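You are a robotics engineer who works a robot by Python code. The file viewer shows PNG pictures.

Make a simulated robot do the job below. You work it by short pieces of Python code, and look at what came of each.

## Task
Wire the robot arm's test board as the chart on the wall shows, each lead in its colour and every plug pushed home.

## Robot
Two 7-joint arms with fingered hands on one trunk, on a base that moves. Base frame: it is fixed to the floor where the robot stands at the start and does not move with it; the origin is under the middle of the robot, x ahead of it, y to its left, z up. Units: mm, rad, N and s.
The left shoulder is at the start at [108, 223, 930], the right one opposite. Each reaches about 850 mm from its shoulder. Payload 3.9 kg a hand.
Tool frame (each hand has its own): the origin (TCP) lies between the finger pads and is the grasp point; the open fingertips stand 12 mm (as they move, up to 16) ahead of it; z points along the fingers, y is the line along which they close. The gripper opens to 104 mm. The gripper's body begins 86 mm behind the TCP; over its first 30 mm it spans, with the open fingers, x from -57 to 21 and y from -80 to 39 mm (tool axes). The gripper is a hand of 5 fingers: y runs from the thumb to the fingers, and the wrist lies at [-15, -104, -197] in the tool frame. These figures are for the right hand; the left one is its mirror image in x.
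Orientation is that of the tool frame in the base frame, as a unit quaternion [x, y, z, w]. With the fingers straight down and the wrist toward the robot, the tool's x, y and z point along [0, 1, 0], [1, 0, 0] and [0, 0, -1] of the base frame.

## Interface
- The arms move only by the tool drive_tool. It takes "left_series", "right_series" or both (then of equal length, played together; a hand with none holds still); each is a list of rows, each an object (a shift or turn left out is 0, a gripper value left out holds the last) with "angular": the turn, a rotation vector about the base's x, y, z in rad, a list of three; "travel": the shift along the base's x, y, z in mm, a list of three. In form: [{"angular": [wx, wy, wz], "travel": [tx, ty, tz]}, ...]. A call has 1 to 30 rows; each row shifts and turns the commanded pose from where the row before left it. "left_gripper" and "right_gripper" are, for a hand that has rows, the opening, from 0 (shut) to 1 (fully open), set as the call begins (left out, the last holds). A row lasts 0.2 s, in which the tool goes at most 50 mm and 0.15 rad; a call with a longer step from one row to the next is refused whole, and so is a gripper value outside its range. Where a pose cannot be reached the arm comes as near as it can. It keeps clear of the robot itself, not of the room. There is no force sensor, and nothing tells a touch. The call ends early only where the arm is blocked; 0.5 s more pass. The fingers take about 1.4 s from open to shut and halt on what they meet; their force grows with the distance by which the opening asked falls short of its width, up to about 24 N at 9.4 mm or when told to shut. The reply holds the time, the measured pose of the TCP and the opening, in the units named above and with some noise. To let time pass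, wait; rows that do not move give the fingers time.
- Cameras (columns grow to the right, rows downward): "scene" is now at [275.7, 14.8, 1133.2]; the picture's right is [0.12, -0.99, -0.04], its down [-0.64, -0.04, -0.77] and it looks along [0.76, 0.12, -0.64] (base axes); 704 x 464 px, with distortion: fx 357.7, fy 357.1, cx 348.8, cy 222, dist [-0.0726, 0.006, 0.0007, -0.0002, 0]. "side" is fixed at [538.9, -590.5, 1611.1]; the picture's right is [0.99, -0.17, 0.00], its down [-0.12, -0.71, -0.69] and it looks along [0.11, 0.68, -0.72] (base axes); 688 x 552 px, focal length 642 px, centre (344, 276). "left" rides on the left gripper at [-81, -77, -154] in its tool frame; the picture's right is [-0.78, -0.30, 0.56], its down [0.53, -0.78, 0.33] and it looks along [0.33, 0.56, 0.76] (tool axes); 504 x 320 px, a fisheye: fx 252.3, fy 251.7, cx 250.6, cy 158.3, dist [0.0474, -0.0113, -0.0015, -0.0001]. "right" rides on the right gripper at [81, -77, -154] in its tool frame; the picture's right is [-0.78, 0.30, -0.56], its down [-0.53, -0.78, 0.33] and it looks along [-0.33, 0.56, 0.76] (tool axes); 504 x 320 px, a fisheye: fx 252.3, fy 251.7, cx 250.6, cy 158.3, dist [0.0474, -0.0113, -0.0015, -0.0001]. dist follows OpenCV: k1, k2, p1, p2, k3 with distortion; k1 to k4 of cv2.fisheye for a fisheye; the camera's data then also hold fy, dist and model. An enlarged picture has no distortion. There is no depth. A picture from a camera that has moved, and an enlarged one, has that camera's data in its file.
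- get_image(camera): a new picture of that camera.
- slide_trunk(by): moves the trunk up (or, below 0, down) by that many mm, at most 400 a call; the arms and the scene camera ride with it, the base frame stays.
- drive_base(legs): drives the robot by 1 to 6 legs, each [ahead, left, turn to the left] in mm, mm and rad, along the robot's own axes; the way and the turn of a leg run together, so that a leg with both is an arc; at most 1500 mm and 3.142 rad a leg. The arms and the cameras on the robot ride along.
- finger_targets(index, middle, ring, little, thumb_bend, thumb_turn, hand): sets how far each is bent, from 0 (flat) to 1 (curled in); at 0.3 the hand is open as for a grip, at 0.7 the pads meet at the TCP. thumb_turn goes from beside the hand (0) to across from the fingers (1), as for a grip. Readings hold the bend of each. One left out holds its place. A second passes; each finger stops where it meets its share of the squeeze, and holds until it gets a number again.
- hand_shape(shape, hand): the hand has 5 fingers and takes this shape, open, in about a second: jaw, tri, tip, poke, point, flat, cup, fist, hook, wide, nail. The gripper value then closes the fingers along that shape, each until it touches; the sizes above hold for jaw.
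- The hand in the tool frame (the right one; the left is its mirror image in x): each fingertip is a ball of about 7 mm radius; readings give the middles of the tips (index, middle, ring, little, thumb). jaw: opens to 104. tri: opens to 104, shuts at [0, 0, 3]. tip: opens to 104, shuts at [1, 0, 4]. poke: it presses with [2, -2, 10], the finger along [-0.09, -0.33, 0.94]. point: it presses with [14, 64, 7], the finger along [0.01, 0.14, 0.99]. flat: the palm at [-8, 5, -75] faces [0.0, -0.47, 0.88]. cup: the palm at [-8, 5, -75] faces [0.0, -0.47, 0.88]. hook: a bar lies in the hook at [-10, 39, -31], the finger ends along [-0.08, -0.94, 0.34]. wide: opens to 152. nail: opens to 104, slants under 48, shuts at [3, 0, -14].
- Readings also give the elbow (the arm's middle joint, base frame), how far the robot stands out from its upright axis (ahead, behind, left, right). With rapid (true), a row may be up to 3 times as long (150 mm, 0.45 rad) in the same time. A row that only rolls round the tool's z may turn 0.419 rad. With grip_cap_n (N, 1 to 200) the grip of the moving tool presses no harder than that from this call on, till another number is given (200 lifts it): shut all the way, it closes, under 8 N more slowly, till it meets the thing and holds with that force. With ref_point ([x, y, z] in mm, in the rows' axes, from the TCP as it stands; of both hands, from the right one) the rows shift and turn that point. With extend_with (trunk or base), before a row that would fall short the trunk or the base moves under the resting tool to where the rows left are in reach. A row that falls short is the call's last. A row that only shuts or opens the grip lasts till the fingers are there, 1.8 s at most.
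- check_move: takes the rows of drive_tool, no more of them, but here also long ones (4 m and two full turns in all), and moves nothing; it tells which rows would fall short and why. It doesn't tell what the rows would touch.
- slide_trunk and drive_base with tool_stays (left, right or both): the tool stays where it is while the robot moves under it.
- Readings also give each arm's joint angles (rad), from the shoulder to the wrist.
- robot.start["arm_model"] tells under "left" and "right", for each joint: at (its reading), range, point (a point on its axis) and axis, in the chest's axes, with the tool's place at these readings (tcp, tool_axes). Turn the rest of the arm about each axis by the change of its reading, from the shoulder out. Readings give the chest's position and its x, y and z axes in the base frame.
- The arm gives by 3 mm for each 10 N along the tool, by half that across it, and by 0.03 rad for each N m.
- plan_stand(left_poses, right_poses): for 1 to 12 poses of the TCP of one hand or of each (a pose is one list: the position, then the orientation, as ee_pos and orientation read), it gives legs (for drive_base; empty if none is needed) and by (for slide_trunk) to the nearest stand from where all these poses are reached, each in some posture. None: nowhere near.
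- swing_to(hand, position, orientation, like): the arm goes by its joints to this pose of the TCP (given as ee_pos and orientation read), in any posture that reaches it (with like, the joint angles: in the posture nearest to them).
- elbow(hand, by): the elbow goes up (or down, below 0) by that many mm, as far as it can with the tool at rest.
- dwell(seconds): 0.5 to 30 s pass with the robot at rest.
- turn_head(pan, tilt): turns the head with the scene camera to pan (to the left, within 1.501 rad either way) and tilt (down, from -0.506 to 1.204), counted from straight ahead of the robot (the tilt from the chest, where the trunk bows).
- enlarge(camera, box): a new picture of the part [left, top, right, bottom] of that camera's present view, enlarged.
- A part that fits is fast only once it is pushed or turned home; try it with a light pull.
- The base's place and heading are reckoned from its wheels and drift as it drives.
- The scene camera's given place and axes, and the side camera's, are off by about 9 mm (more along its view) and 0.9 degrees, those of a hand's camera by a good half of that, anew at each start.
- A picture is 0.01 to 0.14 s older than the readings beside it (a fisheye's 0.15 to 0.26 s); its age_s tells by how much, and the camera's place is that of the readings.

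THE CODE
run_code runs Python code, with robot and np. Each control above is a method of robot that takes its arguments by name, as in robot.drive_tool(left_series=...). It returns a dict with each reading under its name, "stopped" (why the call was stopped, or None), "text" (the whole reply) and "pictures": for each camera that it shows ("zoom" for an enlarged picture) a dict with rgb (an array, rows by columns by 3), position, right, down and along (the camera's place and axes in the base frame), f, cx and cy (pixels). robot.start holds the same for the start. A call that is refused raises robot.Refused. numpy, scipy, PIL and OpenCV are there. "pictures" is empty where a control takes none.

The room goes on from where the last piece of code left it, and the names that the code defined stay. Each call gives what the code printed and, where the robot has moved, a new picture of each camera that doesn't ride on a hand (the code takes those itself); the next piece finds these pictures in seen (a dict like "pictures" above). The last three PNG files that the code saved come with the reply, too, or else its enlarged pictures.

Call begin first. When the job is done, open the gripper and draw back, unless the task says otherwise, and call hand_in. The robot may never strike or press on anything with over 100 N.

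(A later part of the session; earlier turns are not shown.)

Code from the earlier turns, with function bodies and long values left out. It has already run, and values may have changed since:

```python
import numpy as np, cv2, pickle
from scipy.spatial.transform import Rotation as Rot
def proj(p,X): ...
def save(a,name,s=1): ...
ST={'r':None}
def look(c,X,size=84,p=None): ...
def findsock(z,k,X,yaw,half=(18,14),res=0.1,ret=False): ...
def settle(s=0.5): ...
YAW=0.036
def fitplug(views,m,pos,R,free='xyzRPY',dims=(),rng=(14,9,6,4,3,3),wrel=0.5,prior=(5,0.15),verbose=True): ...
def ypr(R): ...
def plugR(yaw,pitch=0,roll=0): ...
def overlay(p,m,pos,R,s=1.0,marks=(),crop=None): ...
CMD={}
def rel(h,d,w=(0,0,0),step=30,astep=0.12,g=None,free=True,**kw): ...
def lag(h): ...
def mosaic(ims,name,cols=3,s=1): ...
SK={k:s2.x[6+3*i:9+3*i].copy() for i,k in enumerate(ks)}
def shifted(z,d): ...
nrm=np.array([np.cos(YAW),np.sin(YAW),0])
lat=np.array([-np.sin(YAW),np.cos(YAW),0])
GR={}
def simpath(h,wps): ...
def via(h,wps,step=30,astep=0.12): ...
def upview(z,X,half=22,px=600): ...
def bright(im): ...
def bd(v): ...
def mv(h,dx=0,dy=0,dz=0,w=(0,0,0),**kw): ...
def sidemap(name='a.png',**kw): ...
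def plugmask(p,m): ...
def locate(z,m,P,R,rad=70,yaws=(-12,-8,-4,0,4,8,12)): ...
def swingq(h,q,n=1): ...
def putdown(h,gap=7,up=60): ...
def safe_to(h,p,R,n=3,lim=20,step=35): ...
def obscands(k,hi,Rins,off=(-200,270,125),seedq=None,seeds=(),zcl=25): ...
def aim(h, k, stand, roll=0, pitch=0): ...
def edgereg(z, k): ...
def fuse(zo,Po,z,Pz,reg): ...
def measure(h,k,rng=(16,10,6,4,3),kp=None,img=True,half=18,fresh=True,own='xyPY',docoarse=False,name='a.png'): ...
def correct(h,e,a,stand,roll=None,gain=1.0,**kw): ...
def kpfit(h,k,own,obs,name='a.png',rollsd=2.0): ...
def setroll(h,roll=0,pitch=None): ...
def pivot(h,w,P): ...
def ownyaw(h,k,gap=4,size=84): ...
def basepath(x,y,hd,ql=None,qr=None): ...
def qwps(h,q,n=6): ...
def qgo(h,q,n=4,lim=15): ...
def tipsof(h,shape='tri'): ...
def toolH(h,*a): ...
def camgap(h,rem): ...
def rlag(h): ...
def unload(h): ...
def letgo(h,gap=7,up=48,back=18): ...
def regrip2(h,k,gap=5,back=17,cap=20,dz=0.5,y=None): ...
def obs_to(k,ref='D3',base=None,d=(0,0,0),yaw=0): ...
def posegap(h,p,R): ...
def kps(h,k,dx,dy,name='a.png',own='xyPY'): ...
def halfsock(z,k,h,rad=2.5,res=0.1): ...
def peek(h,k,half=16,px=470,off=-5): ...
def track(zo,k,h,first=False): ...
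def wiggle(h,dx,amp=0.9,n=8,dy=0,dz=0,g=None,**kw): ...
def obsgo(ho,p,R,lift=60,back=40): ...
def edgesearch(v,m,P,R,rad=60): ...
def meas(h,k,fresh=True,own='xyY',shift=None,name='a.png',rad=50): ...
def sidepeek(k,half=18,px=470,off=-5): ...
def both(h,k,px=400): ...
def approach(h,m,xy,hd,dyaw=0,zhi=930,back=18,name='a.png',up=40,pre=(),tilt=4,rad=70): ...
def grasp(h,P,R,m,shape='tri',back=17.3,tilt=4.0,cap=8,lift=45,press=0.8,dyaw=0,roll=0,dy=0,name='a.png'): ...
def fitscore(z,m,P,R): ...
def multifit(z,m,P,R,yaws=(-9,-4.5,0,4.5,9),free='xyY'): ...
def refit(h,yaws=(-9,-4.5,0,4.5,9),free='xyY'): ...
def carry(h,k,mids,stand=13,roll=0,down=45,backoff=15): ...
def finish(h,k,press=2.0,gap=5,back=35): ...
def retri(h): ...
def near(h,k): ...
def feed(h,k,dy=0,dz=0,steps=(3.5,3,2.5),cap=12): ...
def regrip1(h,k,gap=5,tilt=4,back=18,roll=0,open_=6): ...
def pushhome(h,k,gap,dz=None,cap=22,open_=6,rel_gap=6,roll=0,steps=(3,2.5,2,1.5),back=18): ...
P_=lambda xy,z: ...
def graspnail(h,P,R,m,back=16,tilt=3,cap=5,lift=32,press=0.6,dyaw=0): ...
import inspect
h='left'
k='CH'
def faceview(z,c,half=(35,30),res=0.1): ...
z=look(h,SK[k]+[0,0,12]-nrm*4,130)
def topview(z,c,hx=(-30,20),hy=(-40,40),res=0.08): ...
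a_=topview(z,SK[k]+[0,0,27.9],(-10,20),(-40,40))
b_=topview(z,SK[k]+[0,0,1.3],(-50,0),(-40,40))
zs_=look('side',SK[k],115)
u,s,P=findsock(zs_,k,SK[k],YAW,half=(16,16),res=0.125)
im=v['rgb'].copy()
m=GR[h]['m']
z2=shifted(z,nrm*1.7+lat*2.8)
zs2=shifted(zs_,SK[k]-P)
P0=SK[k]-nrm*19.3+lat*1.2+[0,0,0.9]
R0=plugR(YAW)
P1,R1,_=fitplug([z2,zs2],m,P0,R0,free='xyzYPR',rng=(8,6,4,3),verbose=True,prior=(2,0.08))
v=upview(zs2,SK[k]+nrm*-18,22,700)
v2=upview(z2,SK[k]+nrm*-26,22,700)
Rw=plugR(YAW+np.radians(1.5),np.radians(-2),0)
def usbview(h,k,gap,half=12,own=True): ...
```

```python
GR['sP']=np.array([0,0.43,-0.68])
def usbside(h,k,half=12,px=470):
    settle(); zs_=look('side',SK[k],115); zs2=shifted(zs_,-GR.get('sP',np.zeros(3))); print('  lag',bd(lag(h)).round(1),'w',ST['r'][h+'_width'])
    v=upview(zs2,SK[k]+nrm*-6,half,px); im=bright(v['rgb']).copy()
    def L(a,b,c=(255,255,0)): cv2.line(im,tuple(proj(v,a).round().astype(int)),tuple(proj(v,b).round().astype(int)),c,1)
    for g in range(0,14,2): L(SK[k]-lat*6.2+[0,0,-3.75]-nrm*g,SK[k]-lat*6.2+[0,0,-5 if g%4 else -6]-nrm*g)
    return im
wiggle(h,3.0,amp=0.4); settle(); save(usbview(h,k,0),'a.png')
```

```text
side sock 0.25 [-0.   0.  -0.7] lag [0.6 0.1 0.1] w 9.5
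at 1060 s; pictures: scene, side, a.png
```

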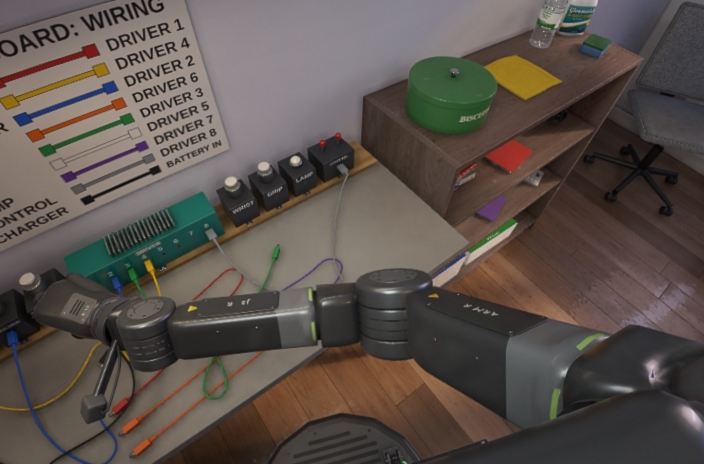

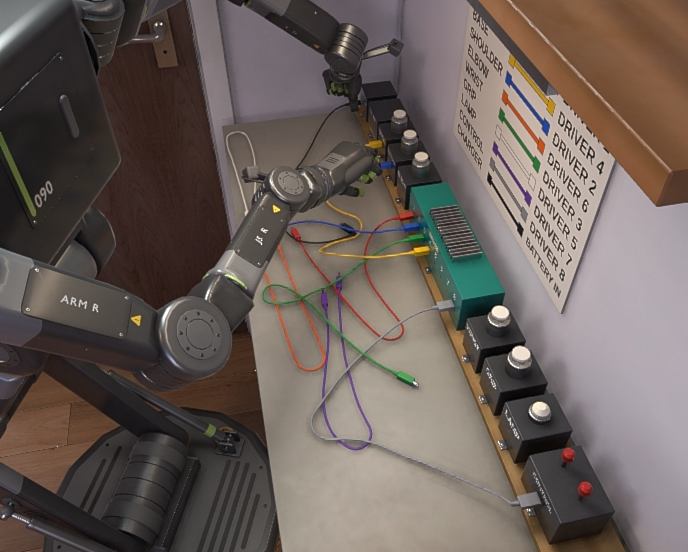

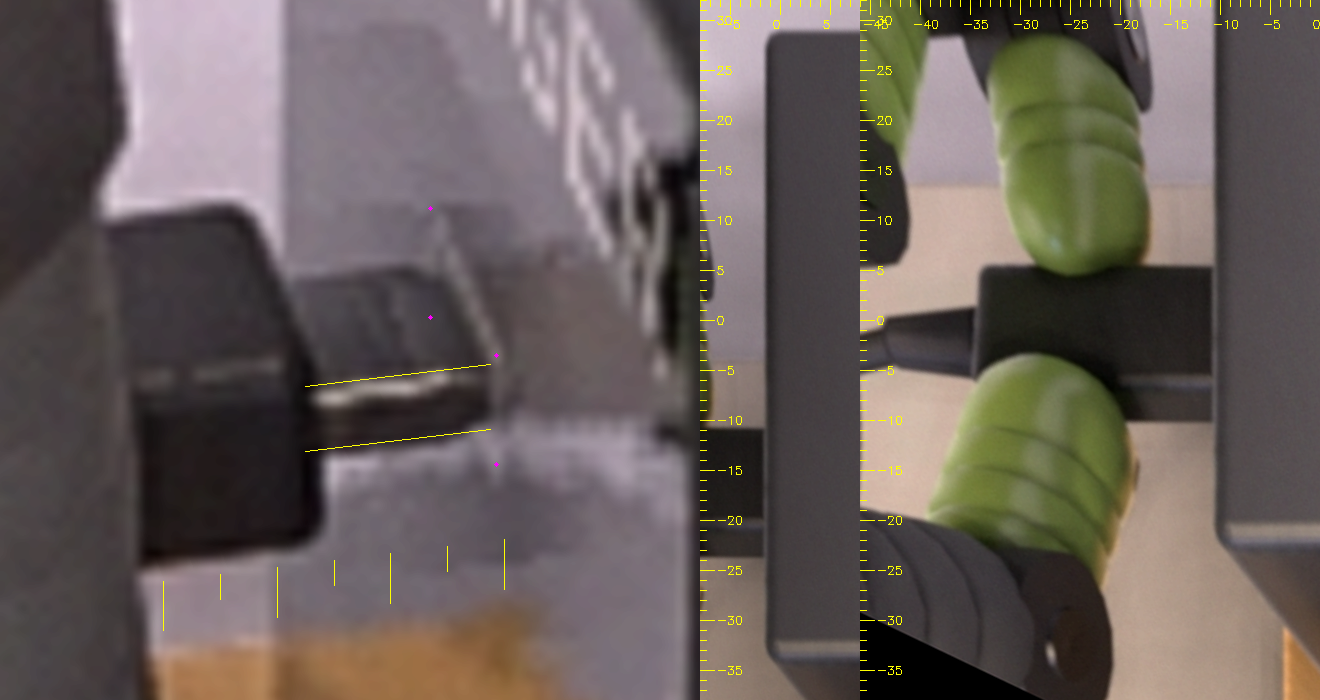

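```python
wiggle(h,2.0,amp=0.7,g=0.0,grip_cap_n=7); settle(); save(usbview(h,k,0),'a.png')
```

```text
side sock 0.22 [-0.  -0.4  3.6] lag [-1.5 -1.3  0.1] w 9.2
at 1063 s; pictures: scene, side, a.png
```

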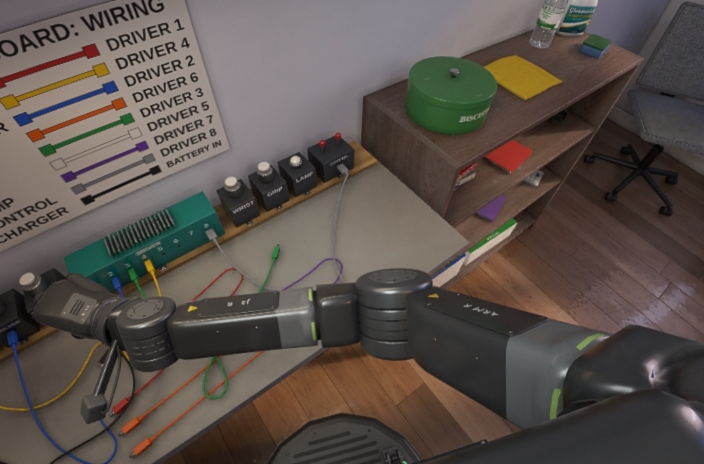

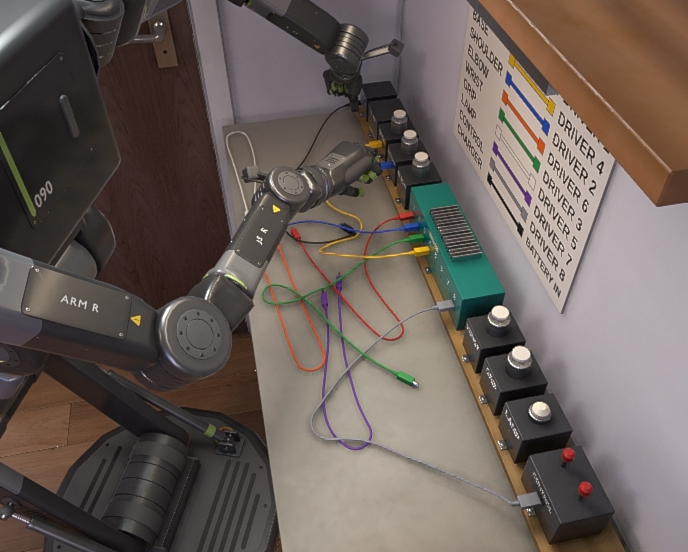

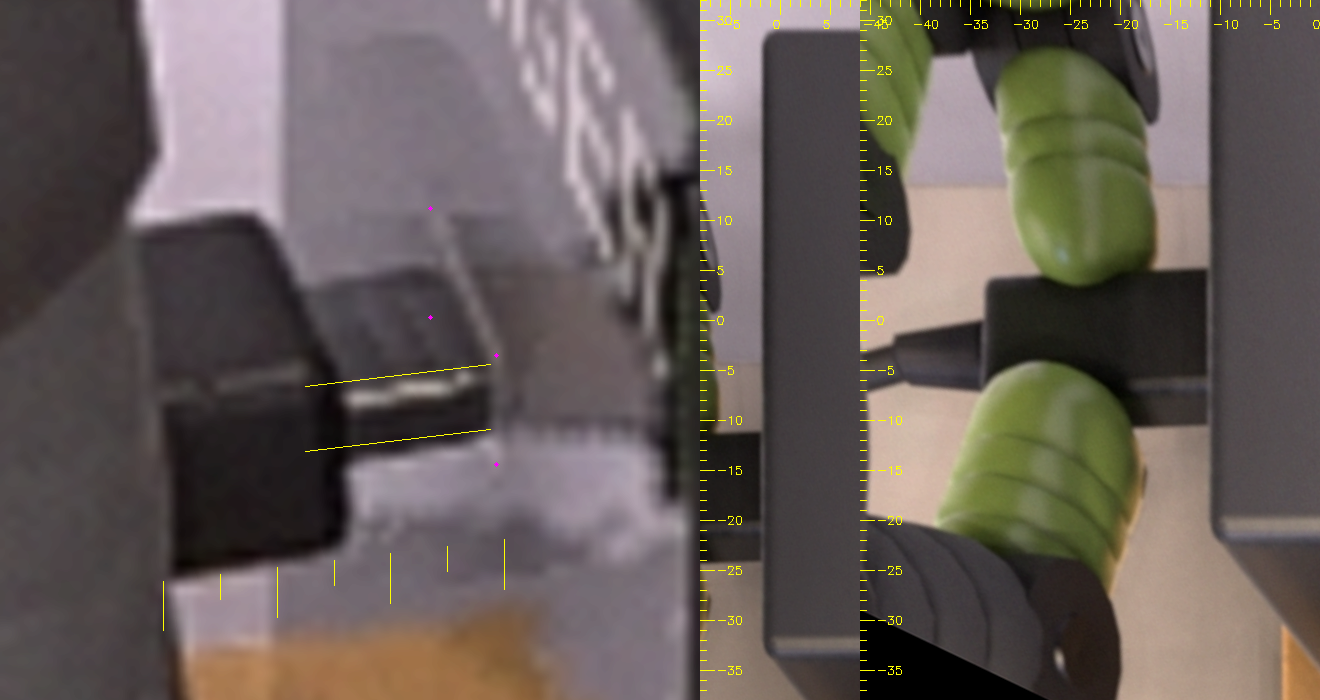

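```python
wiggle(h,1.8,amp=0.7,dy=0.8,dz=0.4,g=0.0,grip_cap_n=9); settle(); save(usbview(h,k,0),'a.png')
```

```text
side sock 0.27 [-0.  -1.1  3.6] lag [-2.8  0.2 -0.1] w 8.0
at 1065 s; pictures: scene, side, a.png
```

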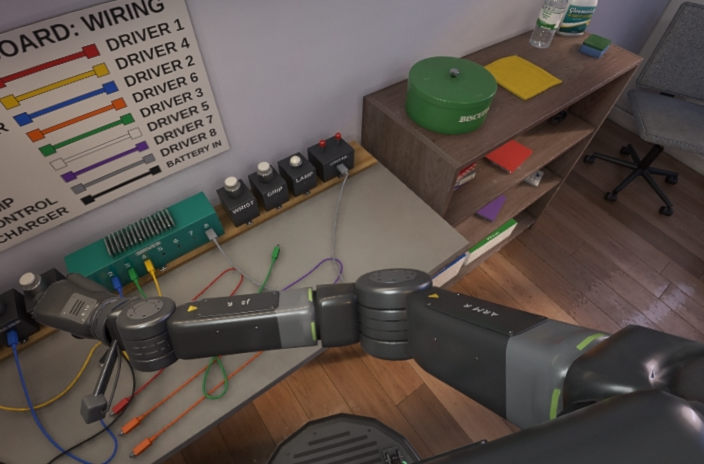

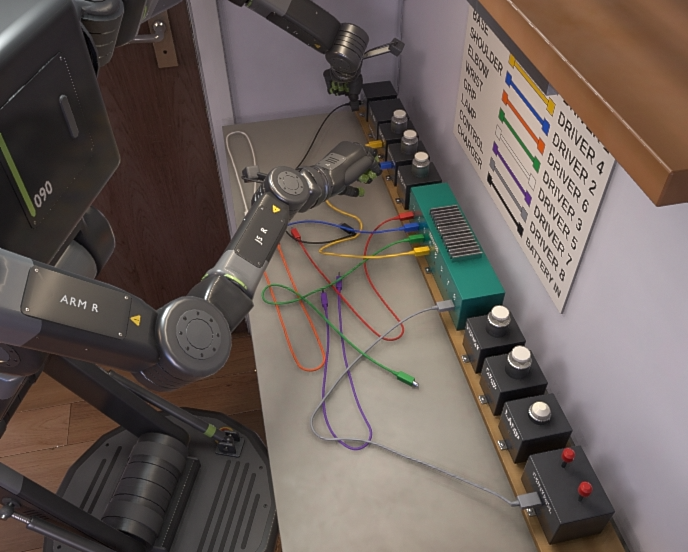

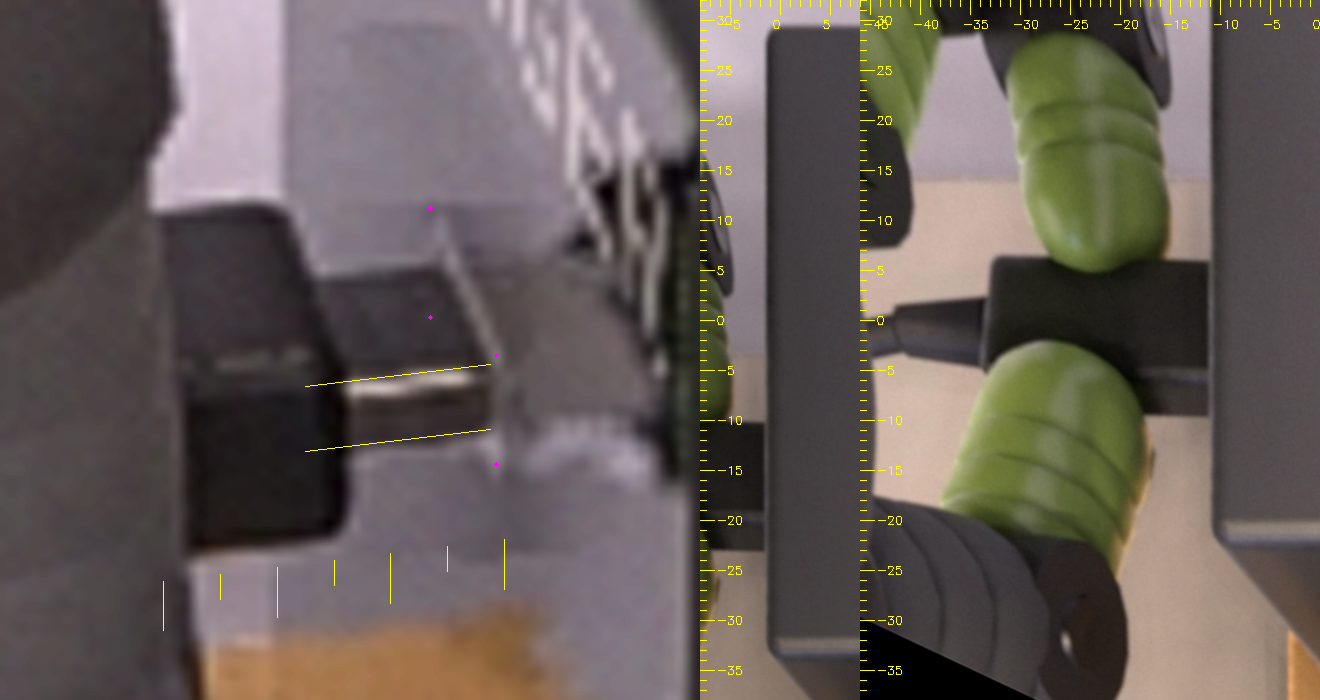

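```python
def rollabout(h,k,deg,ax=None,pt=None,d=(0,0,0),**kw):
    w=np.radians(deg)*(nrm if ax is None else ax); pt=SK[k] if pt is None else pt; arm=CMD[h][0]-pt
    return rel(h,Rot.from_rotvec(w).apply(arm)-arm+np.array(d),w,step=8,free=False,**kw)
rollabout(h,k,3.0,d=-lat*0.4); ims=[usbside(h,k)]
wiggle(h,1.2,amp=0.5,g=0.0,grip_cap_n=12); ims.append(usbside(h,k)); mosaic(ims,'b.png'); save(usbview(h,k,0),'a.png')
```

```text
lag [-3.   0.2 -0.3] w 8.0
  lag [-2.3  1.7 -0.2] w 8.0
side sock 0.25 [ 0.  -0.6  3.7] lag [-2.3  1.7 -0.2] w 8.0
at 1069 s; pictures: scene, side, b.png, a.png
```

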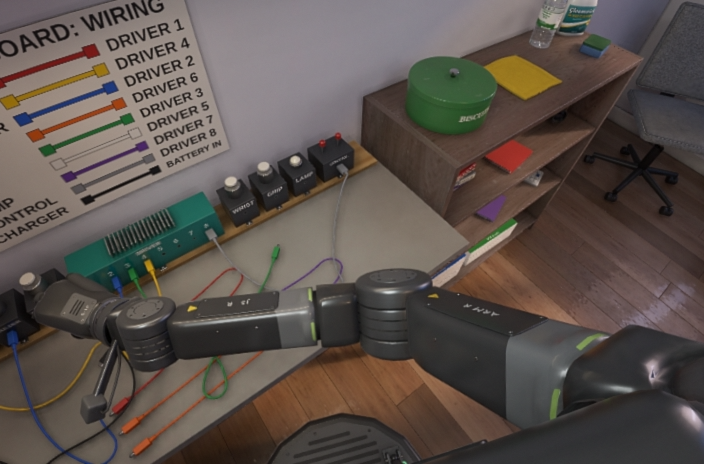

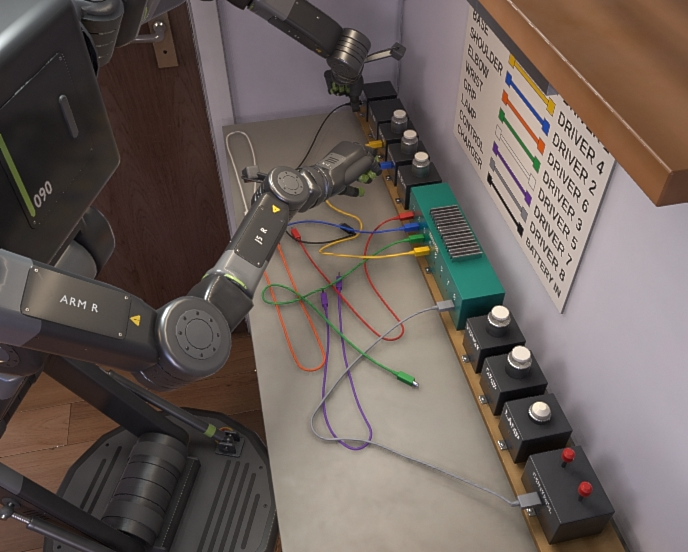

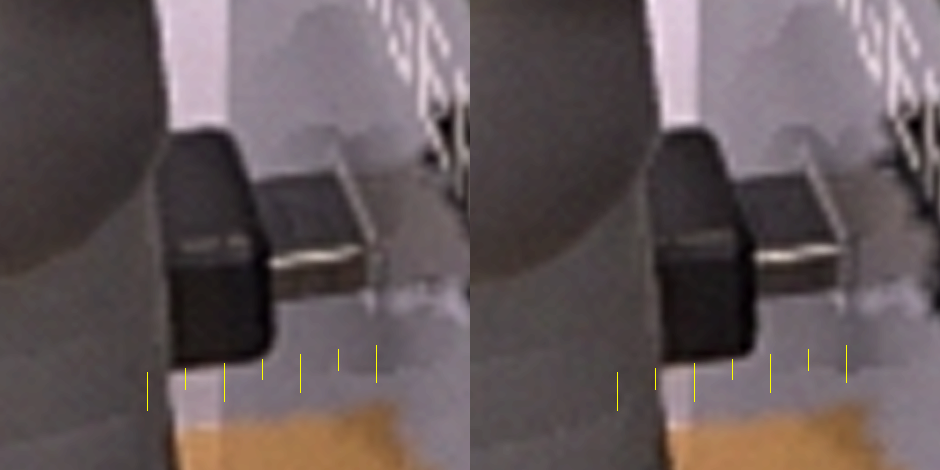

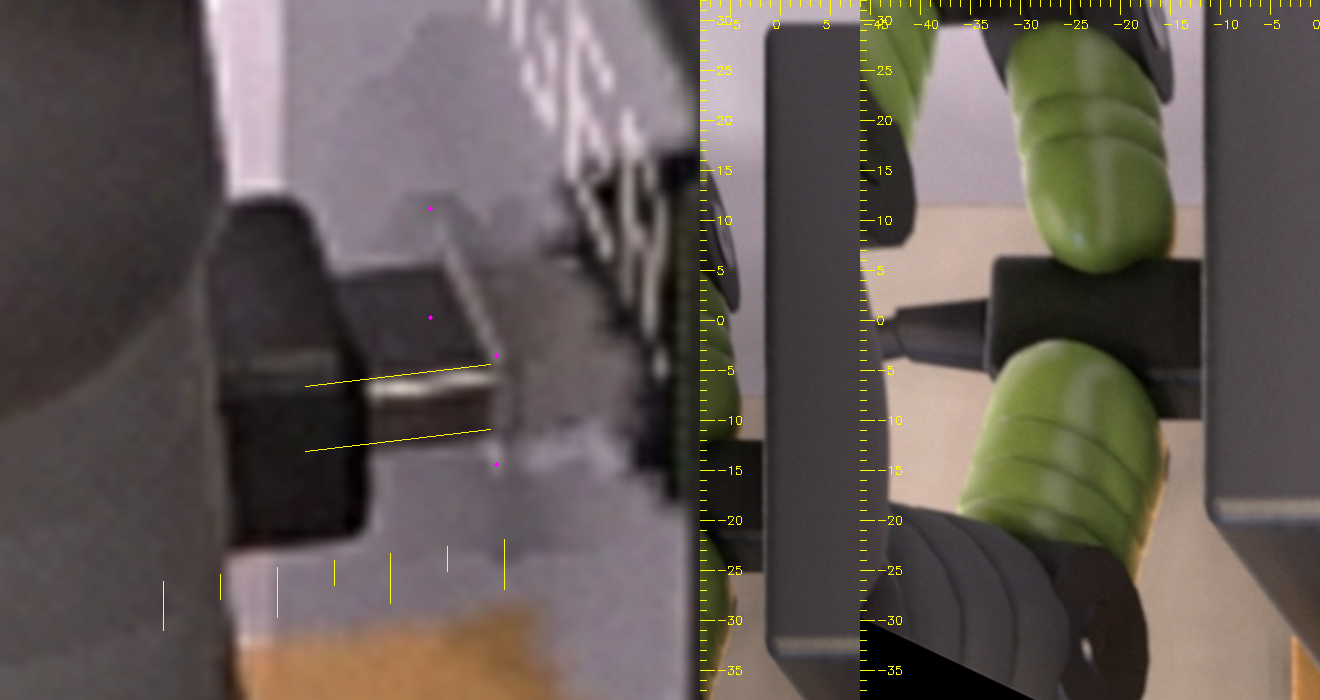

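```python
wiggle(h,1.5,amp=0.5,dy=-0.6,g=0.0,grip_cap_n=18); ims=[usbside(h,k)]
wiggle(h,1.5,amp=0.6); ims.append(usbside(h,k)); mosaic(ims,'b.png'); save(usbview(h,k,0),'a.png')
```

```text
lag [-3.3 -0.1 -0.3] w 6.6
  lag [-4.8 -0.2  0.5] w 6.9
side sock 0.23 [ 0.  -0.8  3.6] lag [-4.8 -0.2  0.5] w 6.9
at 1074 s; pictures: scene, side, b.png, a.png
```

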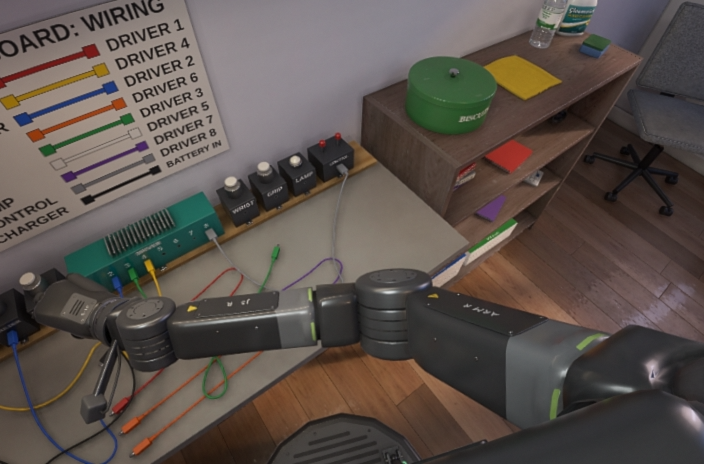

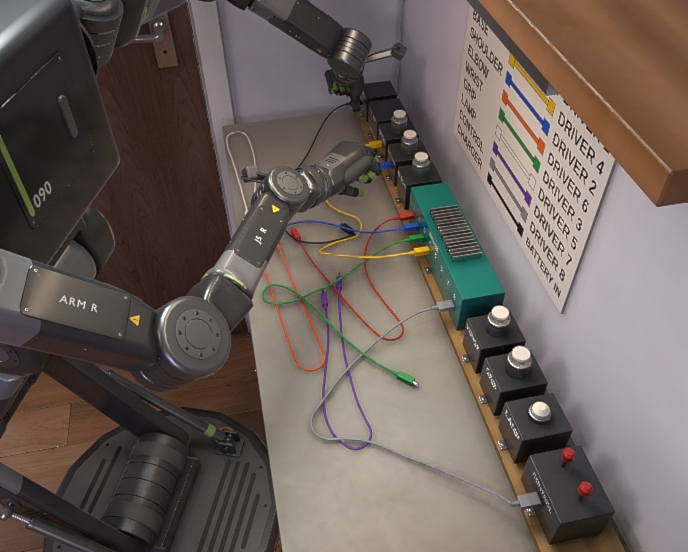

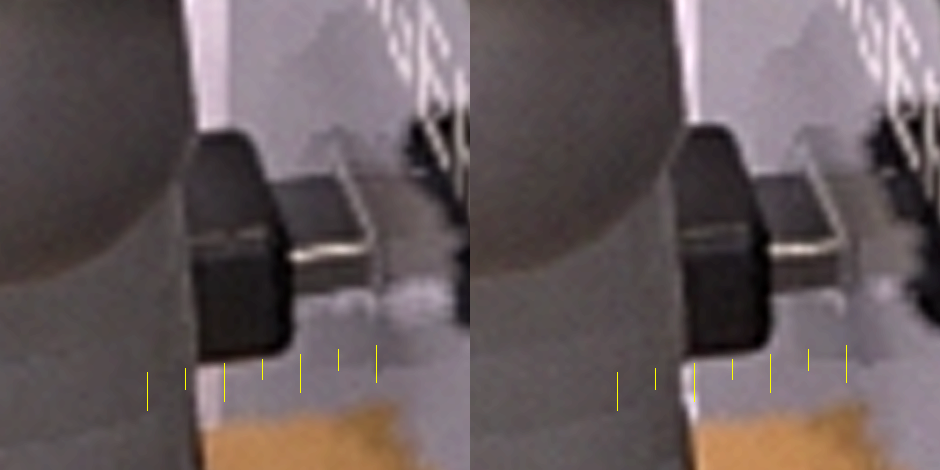

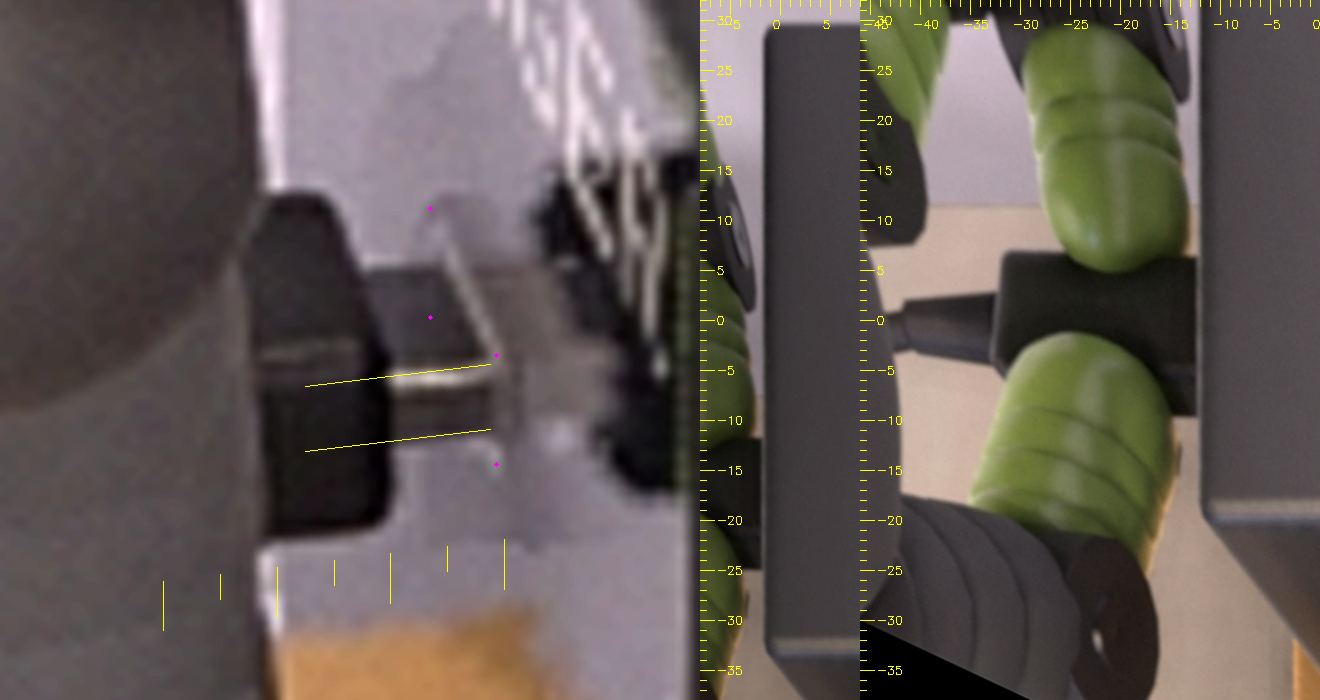

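```python
wiggle(h,1.2,amp=0.6,dz=-0.9); ims=[usbside(h,k)]
wiggle(h,1.2,amp=0.7); ims.append(usbside(h,k)); mosaic(ims,'b.png'); save(usbview(h,k,0),'a.png')
```

```text
lag [-5.6  0.1  1.1] w 6.9
  lag [-5.7  2.5  1.3] w 6.9
side sock 0.21 [-0.  -0.7  3.7] lag [-5.7  2.5  1.3] w 6.9
at 1079 s; pictures: scene, side, b.png, a.png
```

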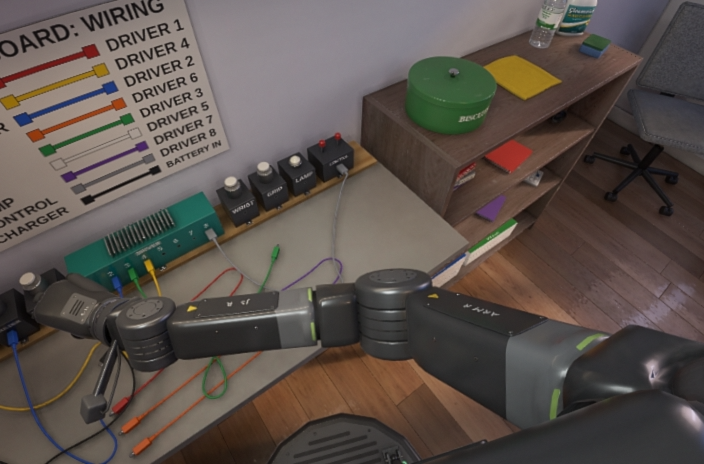

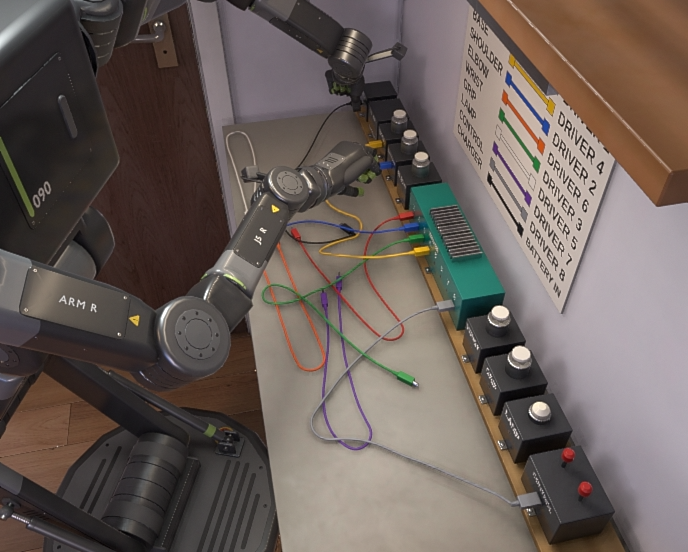

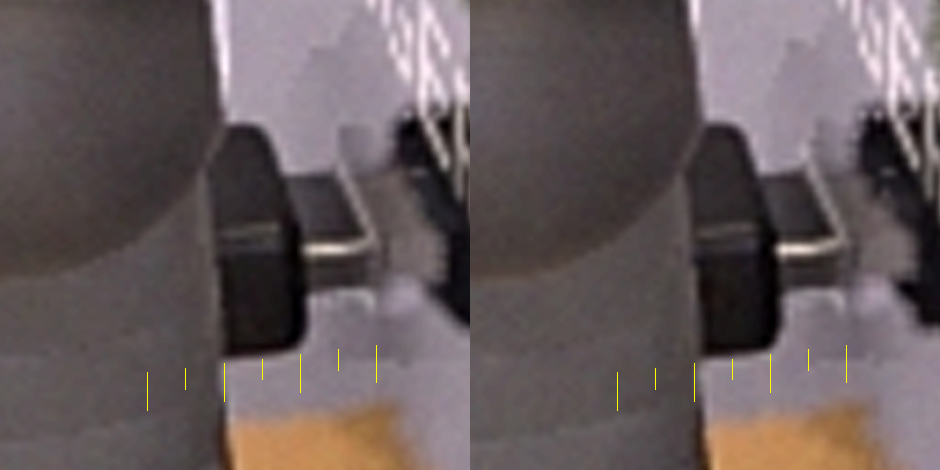

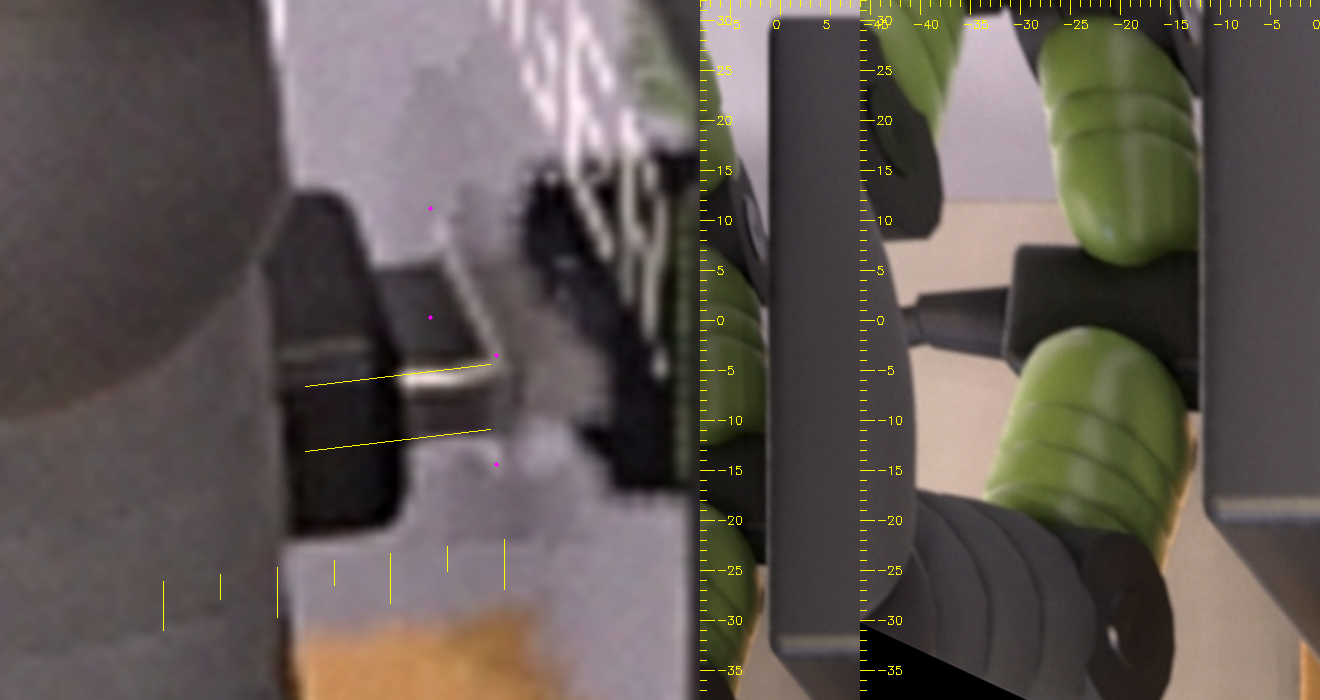

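```python
wiggle(h,0.3,amp=0.6,dz=-1.0,dy=-1.0,g=0.0,grip_cap_n=24); ims=[usbside(h,k)]
wiggle(h,1.2,amp=0.8); ims.append(usbside(h,k)); mosaic(ims,'b.png'); save(usbview(h,k,0),'a.png')
```

```text
lag [-5.8  2.6 -0.1] w 7.4
  lag [-5.3  0.2  1.4] w 7.5
side sock 0.21 [0.  7.9 3.6] lag [-5.3  0.2  1.4] w 7.5
at 1083 s; pictures: scene, side, b.png, a.png
```

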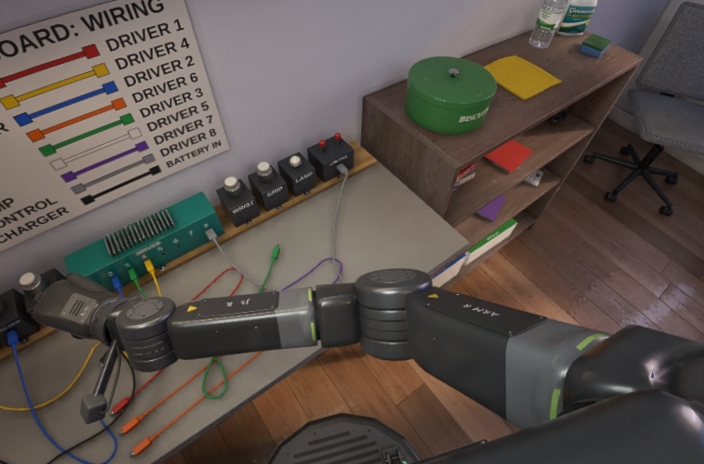

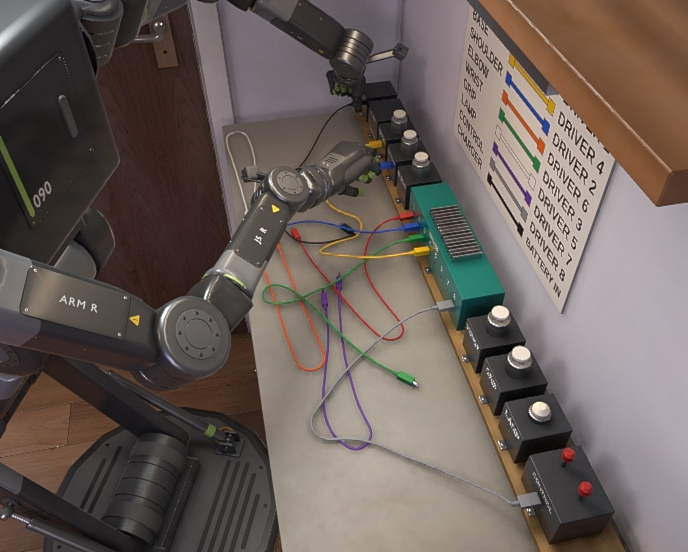

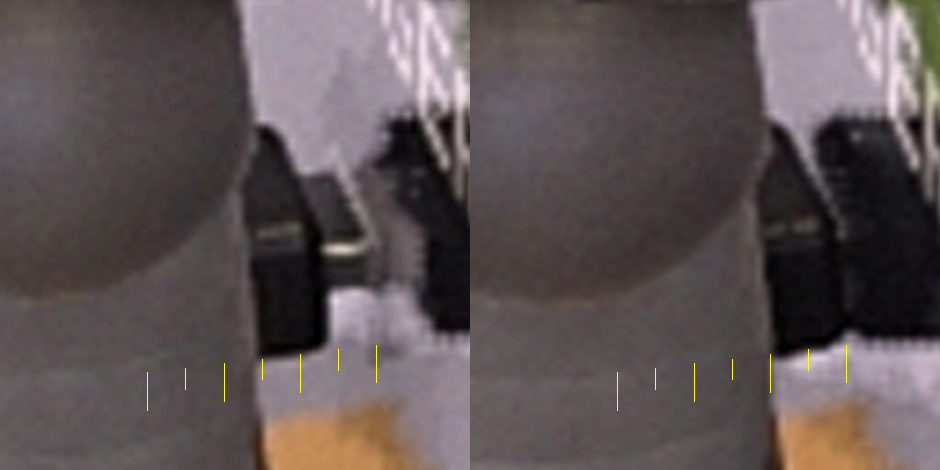

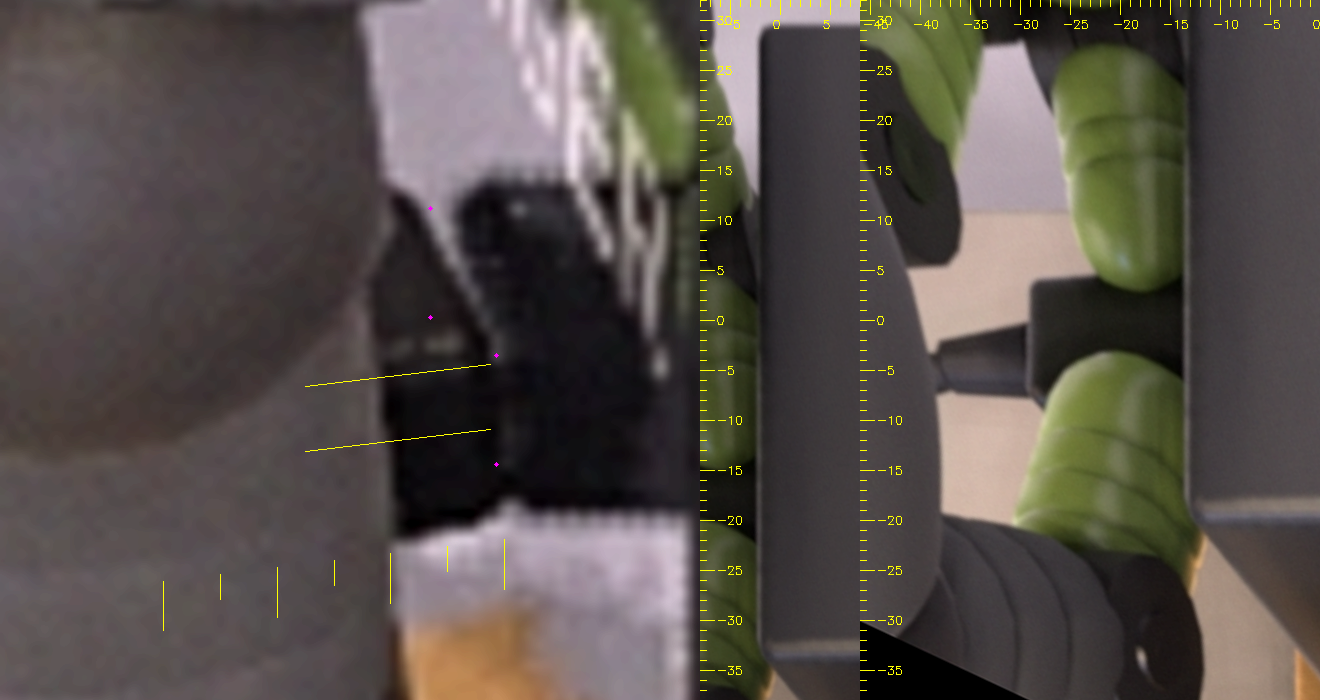

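```python
wiggle(h,0.6,amp=0.4,dz=1.0,dy=0.8); ims=[usbside(h,k)]
l=np.clip(bd(lag(h))[0],-6,-2); mv(h,l-2.5); ims.append(usbside(h,k)); mv(h,1.8)
letgo(h,gap=7,up=55,back=35); ims.append(usbside(h,k)); GR[h]['Rw']=plugR(YAW); ims.append(peek(h,k)); ims.append(sidepeek(k,half=24,off=-10))
mosaic(ims,'a.png',cols=3)
```

```text
lag [-4.5  1.4  1.9] w 7.4
  lag [-0.4 -0.7  1.4] w 7.5
  lag [-0.6 -0.9 -0. ] w 19.4
  lag [-0.5 -0.9 -0.1] w 19.4 s 0.50
at 1093 s; pictures: scene, side, a.png
```

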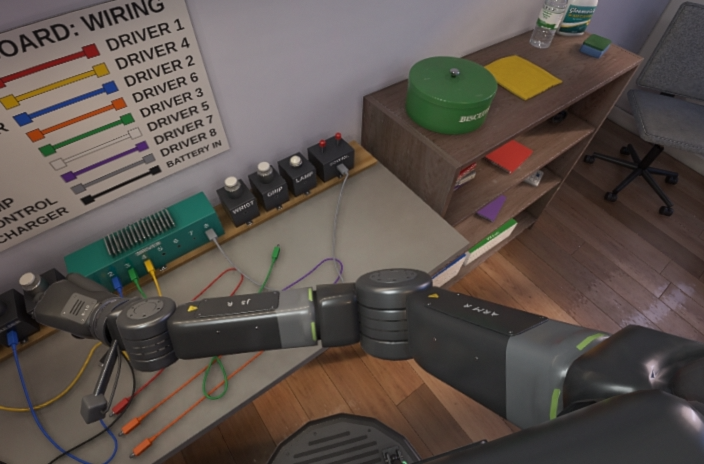

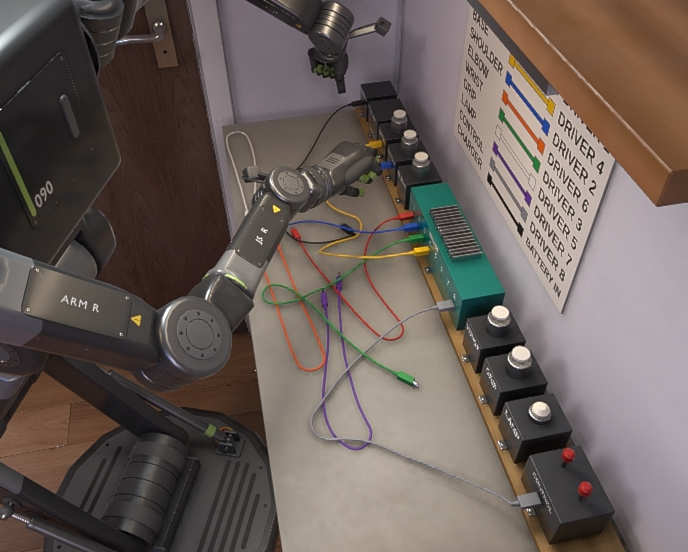

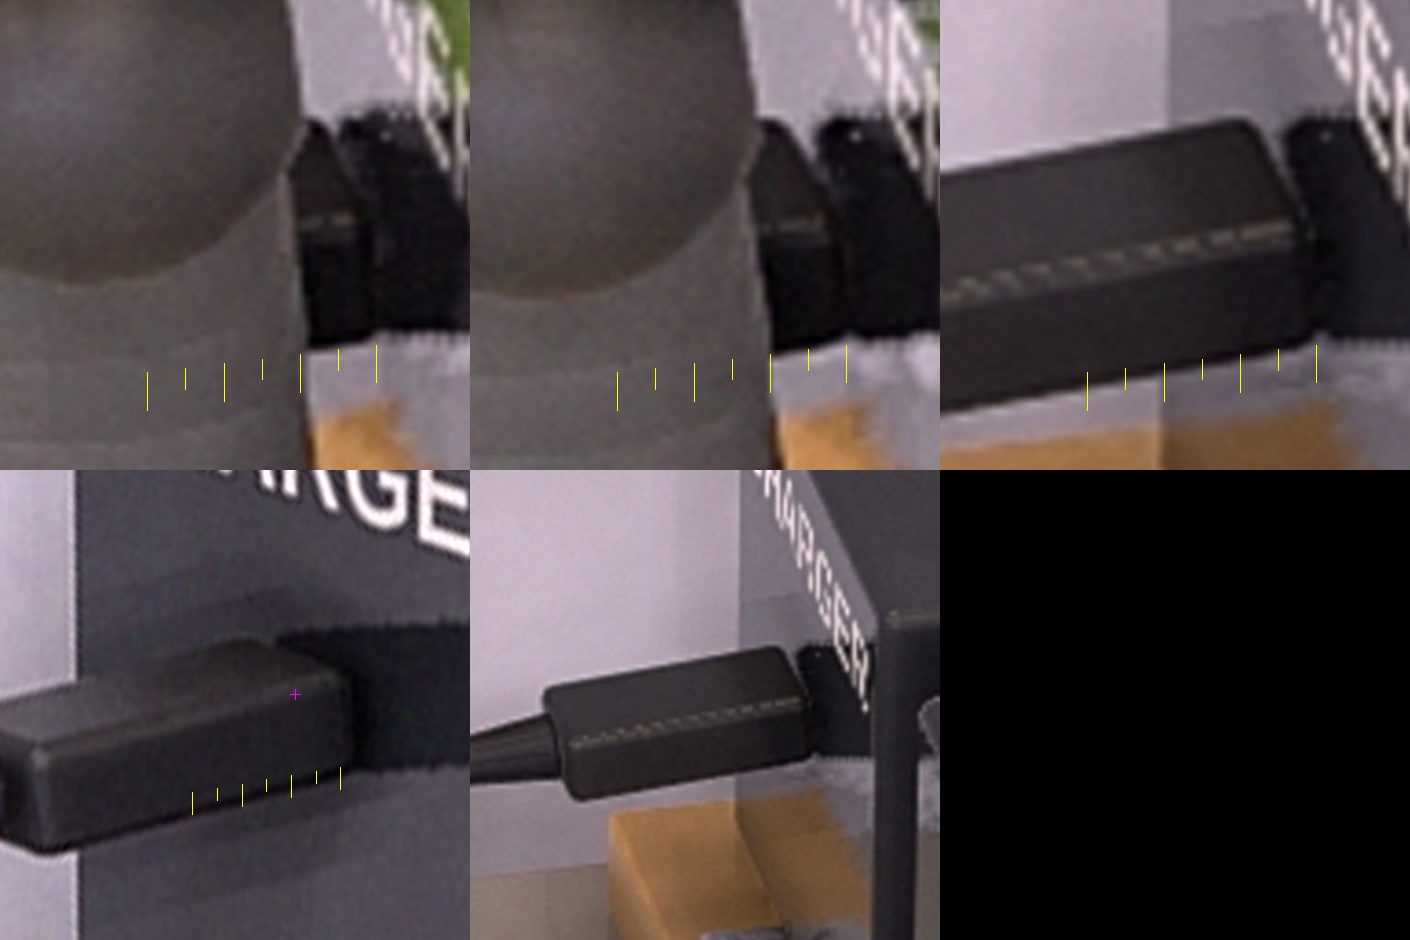

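```python
import types
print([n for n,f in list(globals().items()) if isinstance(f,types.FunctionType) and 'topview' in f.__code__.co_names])
planeview=topview
src=inspect.getsource(usbview).replace('topview','planeview'); exec(src)
def topview(ps,xr=(440,860),yr=(-420,740),z=803,res=0.8):
    xs=np.arange(xr[1],xr[0],-res); ys=np.arange(yr[1],yr[0],-res); Y,X=np.meshgrid(ys,xs); Pw=np.stack([X,Y,np.full_like(X,z)],-1)
    out=np.zeros(X.shape+(3,),'u1'); done=np.zeros(X.shape,bool)
    for p in ps:
        d=Pw-p['position']; w=d@p['along']; u=p['f']*(d@p['right'])/w+p['cx']; v=p['f']*(d@p['down'])/w+p['cy']; H,W=p['rgb'].shape[:2]
        ok=(w>0)&(u>=1)&(u<W-2)&(v>=1)&(v<H-2)&~done
        out[ok]=cv2.remap(p['rgb'],u.astype('f4'),v.astype('f4'),cv2.INTER_CUBIC)[ok]; done|=ok
    st=50 if res>0.3 else 20
    for t in range(int(np.ceil(yr[0]/st))*st,int(yr[1]),st):
        x=int((yr[1]-t)/res); cv2.line(out,(x,0),(x,10),(255,255,0),1); cv2.putText(out,str(t),(x-14,24),0,0.4,(255,255,0))
        for s in range(int(np.ceil(xr[0]/st))*st,int(xr[1]),st): cv2.circle(out,(x,int((xr[1]-s)/res)),1,(0,255,255),-1)
    for s in range(int(np.ceil(xr[0]/st))*st,int(xr[1]),st):
        y=int((xr[1]-s)/res); cv2.line(out,(0,y),(10,y),(255,255,0),1); cv2.putText(out,str(s),(12,y+4),0,0.4,(255,255,0))
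    return out
p0,R0=CMD['right']
wps=[(p0+[-30,-40,70],R0),(np.array([690,40,1010.]),R0)]
print(simpath('right',wps))
```

```text
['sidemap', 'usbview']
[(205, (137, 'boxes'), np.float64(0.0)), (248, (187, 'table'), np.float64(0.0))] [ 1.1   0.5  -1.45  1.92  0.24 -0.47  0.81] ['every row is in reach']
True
at 1093 s; pictures: scene, side
```

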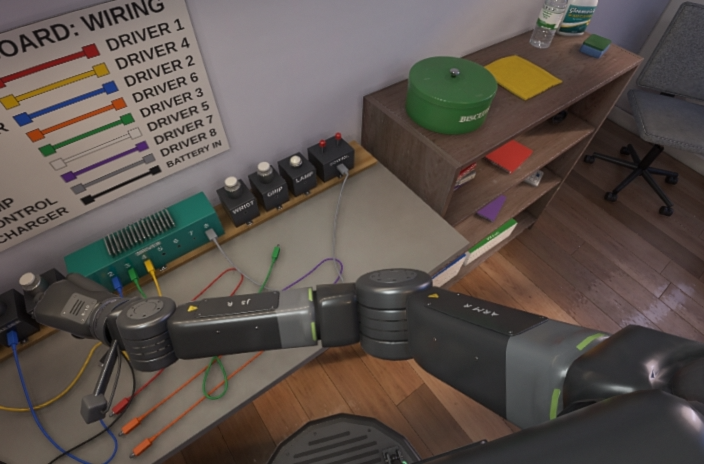

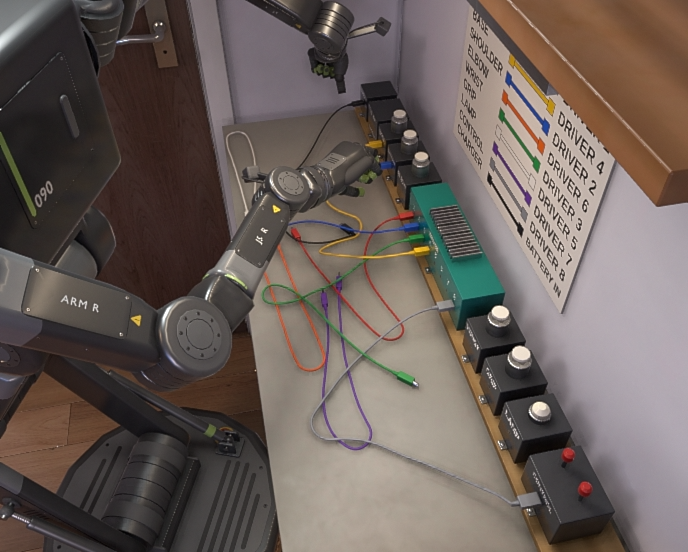

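```python
via('right',wps,step=40); settle()
sidemap(xr=(450,850),yr=(-200,720),res=0.65)
z=look('right',[620,320,803],220); save(bright(z['rgb']),'b.png')
```

```text
at 1096 s; pictures: scene, side, a.png, b.png
```

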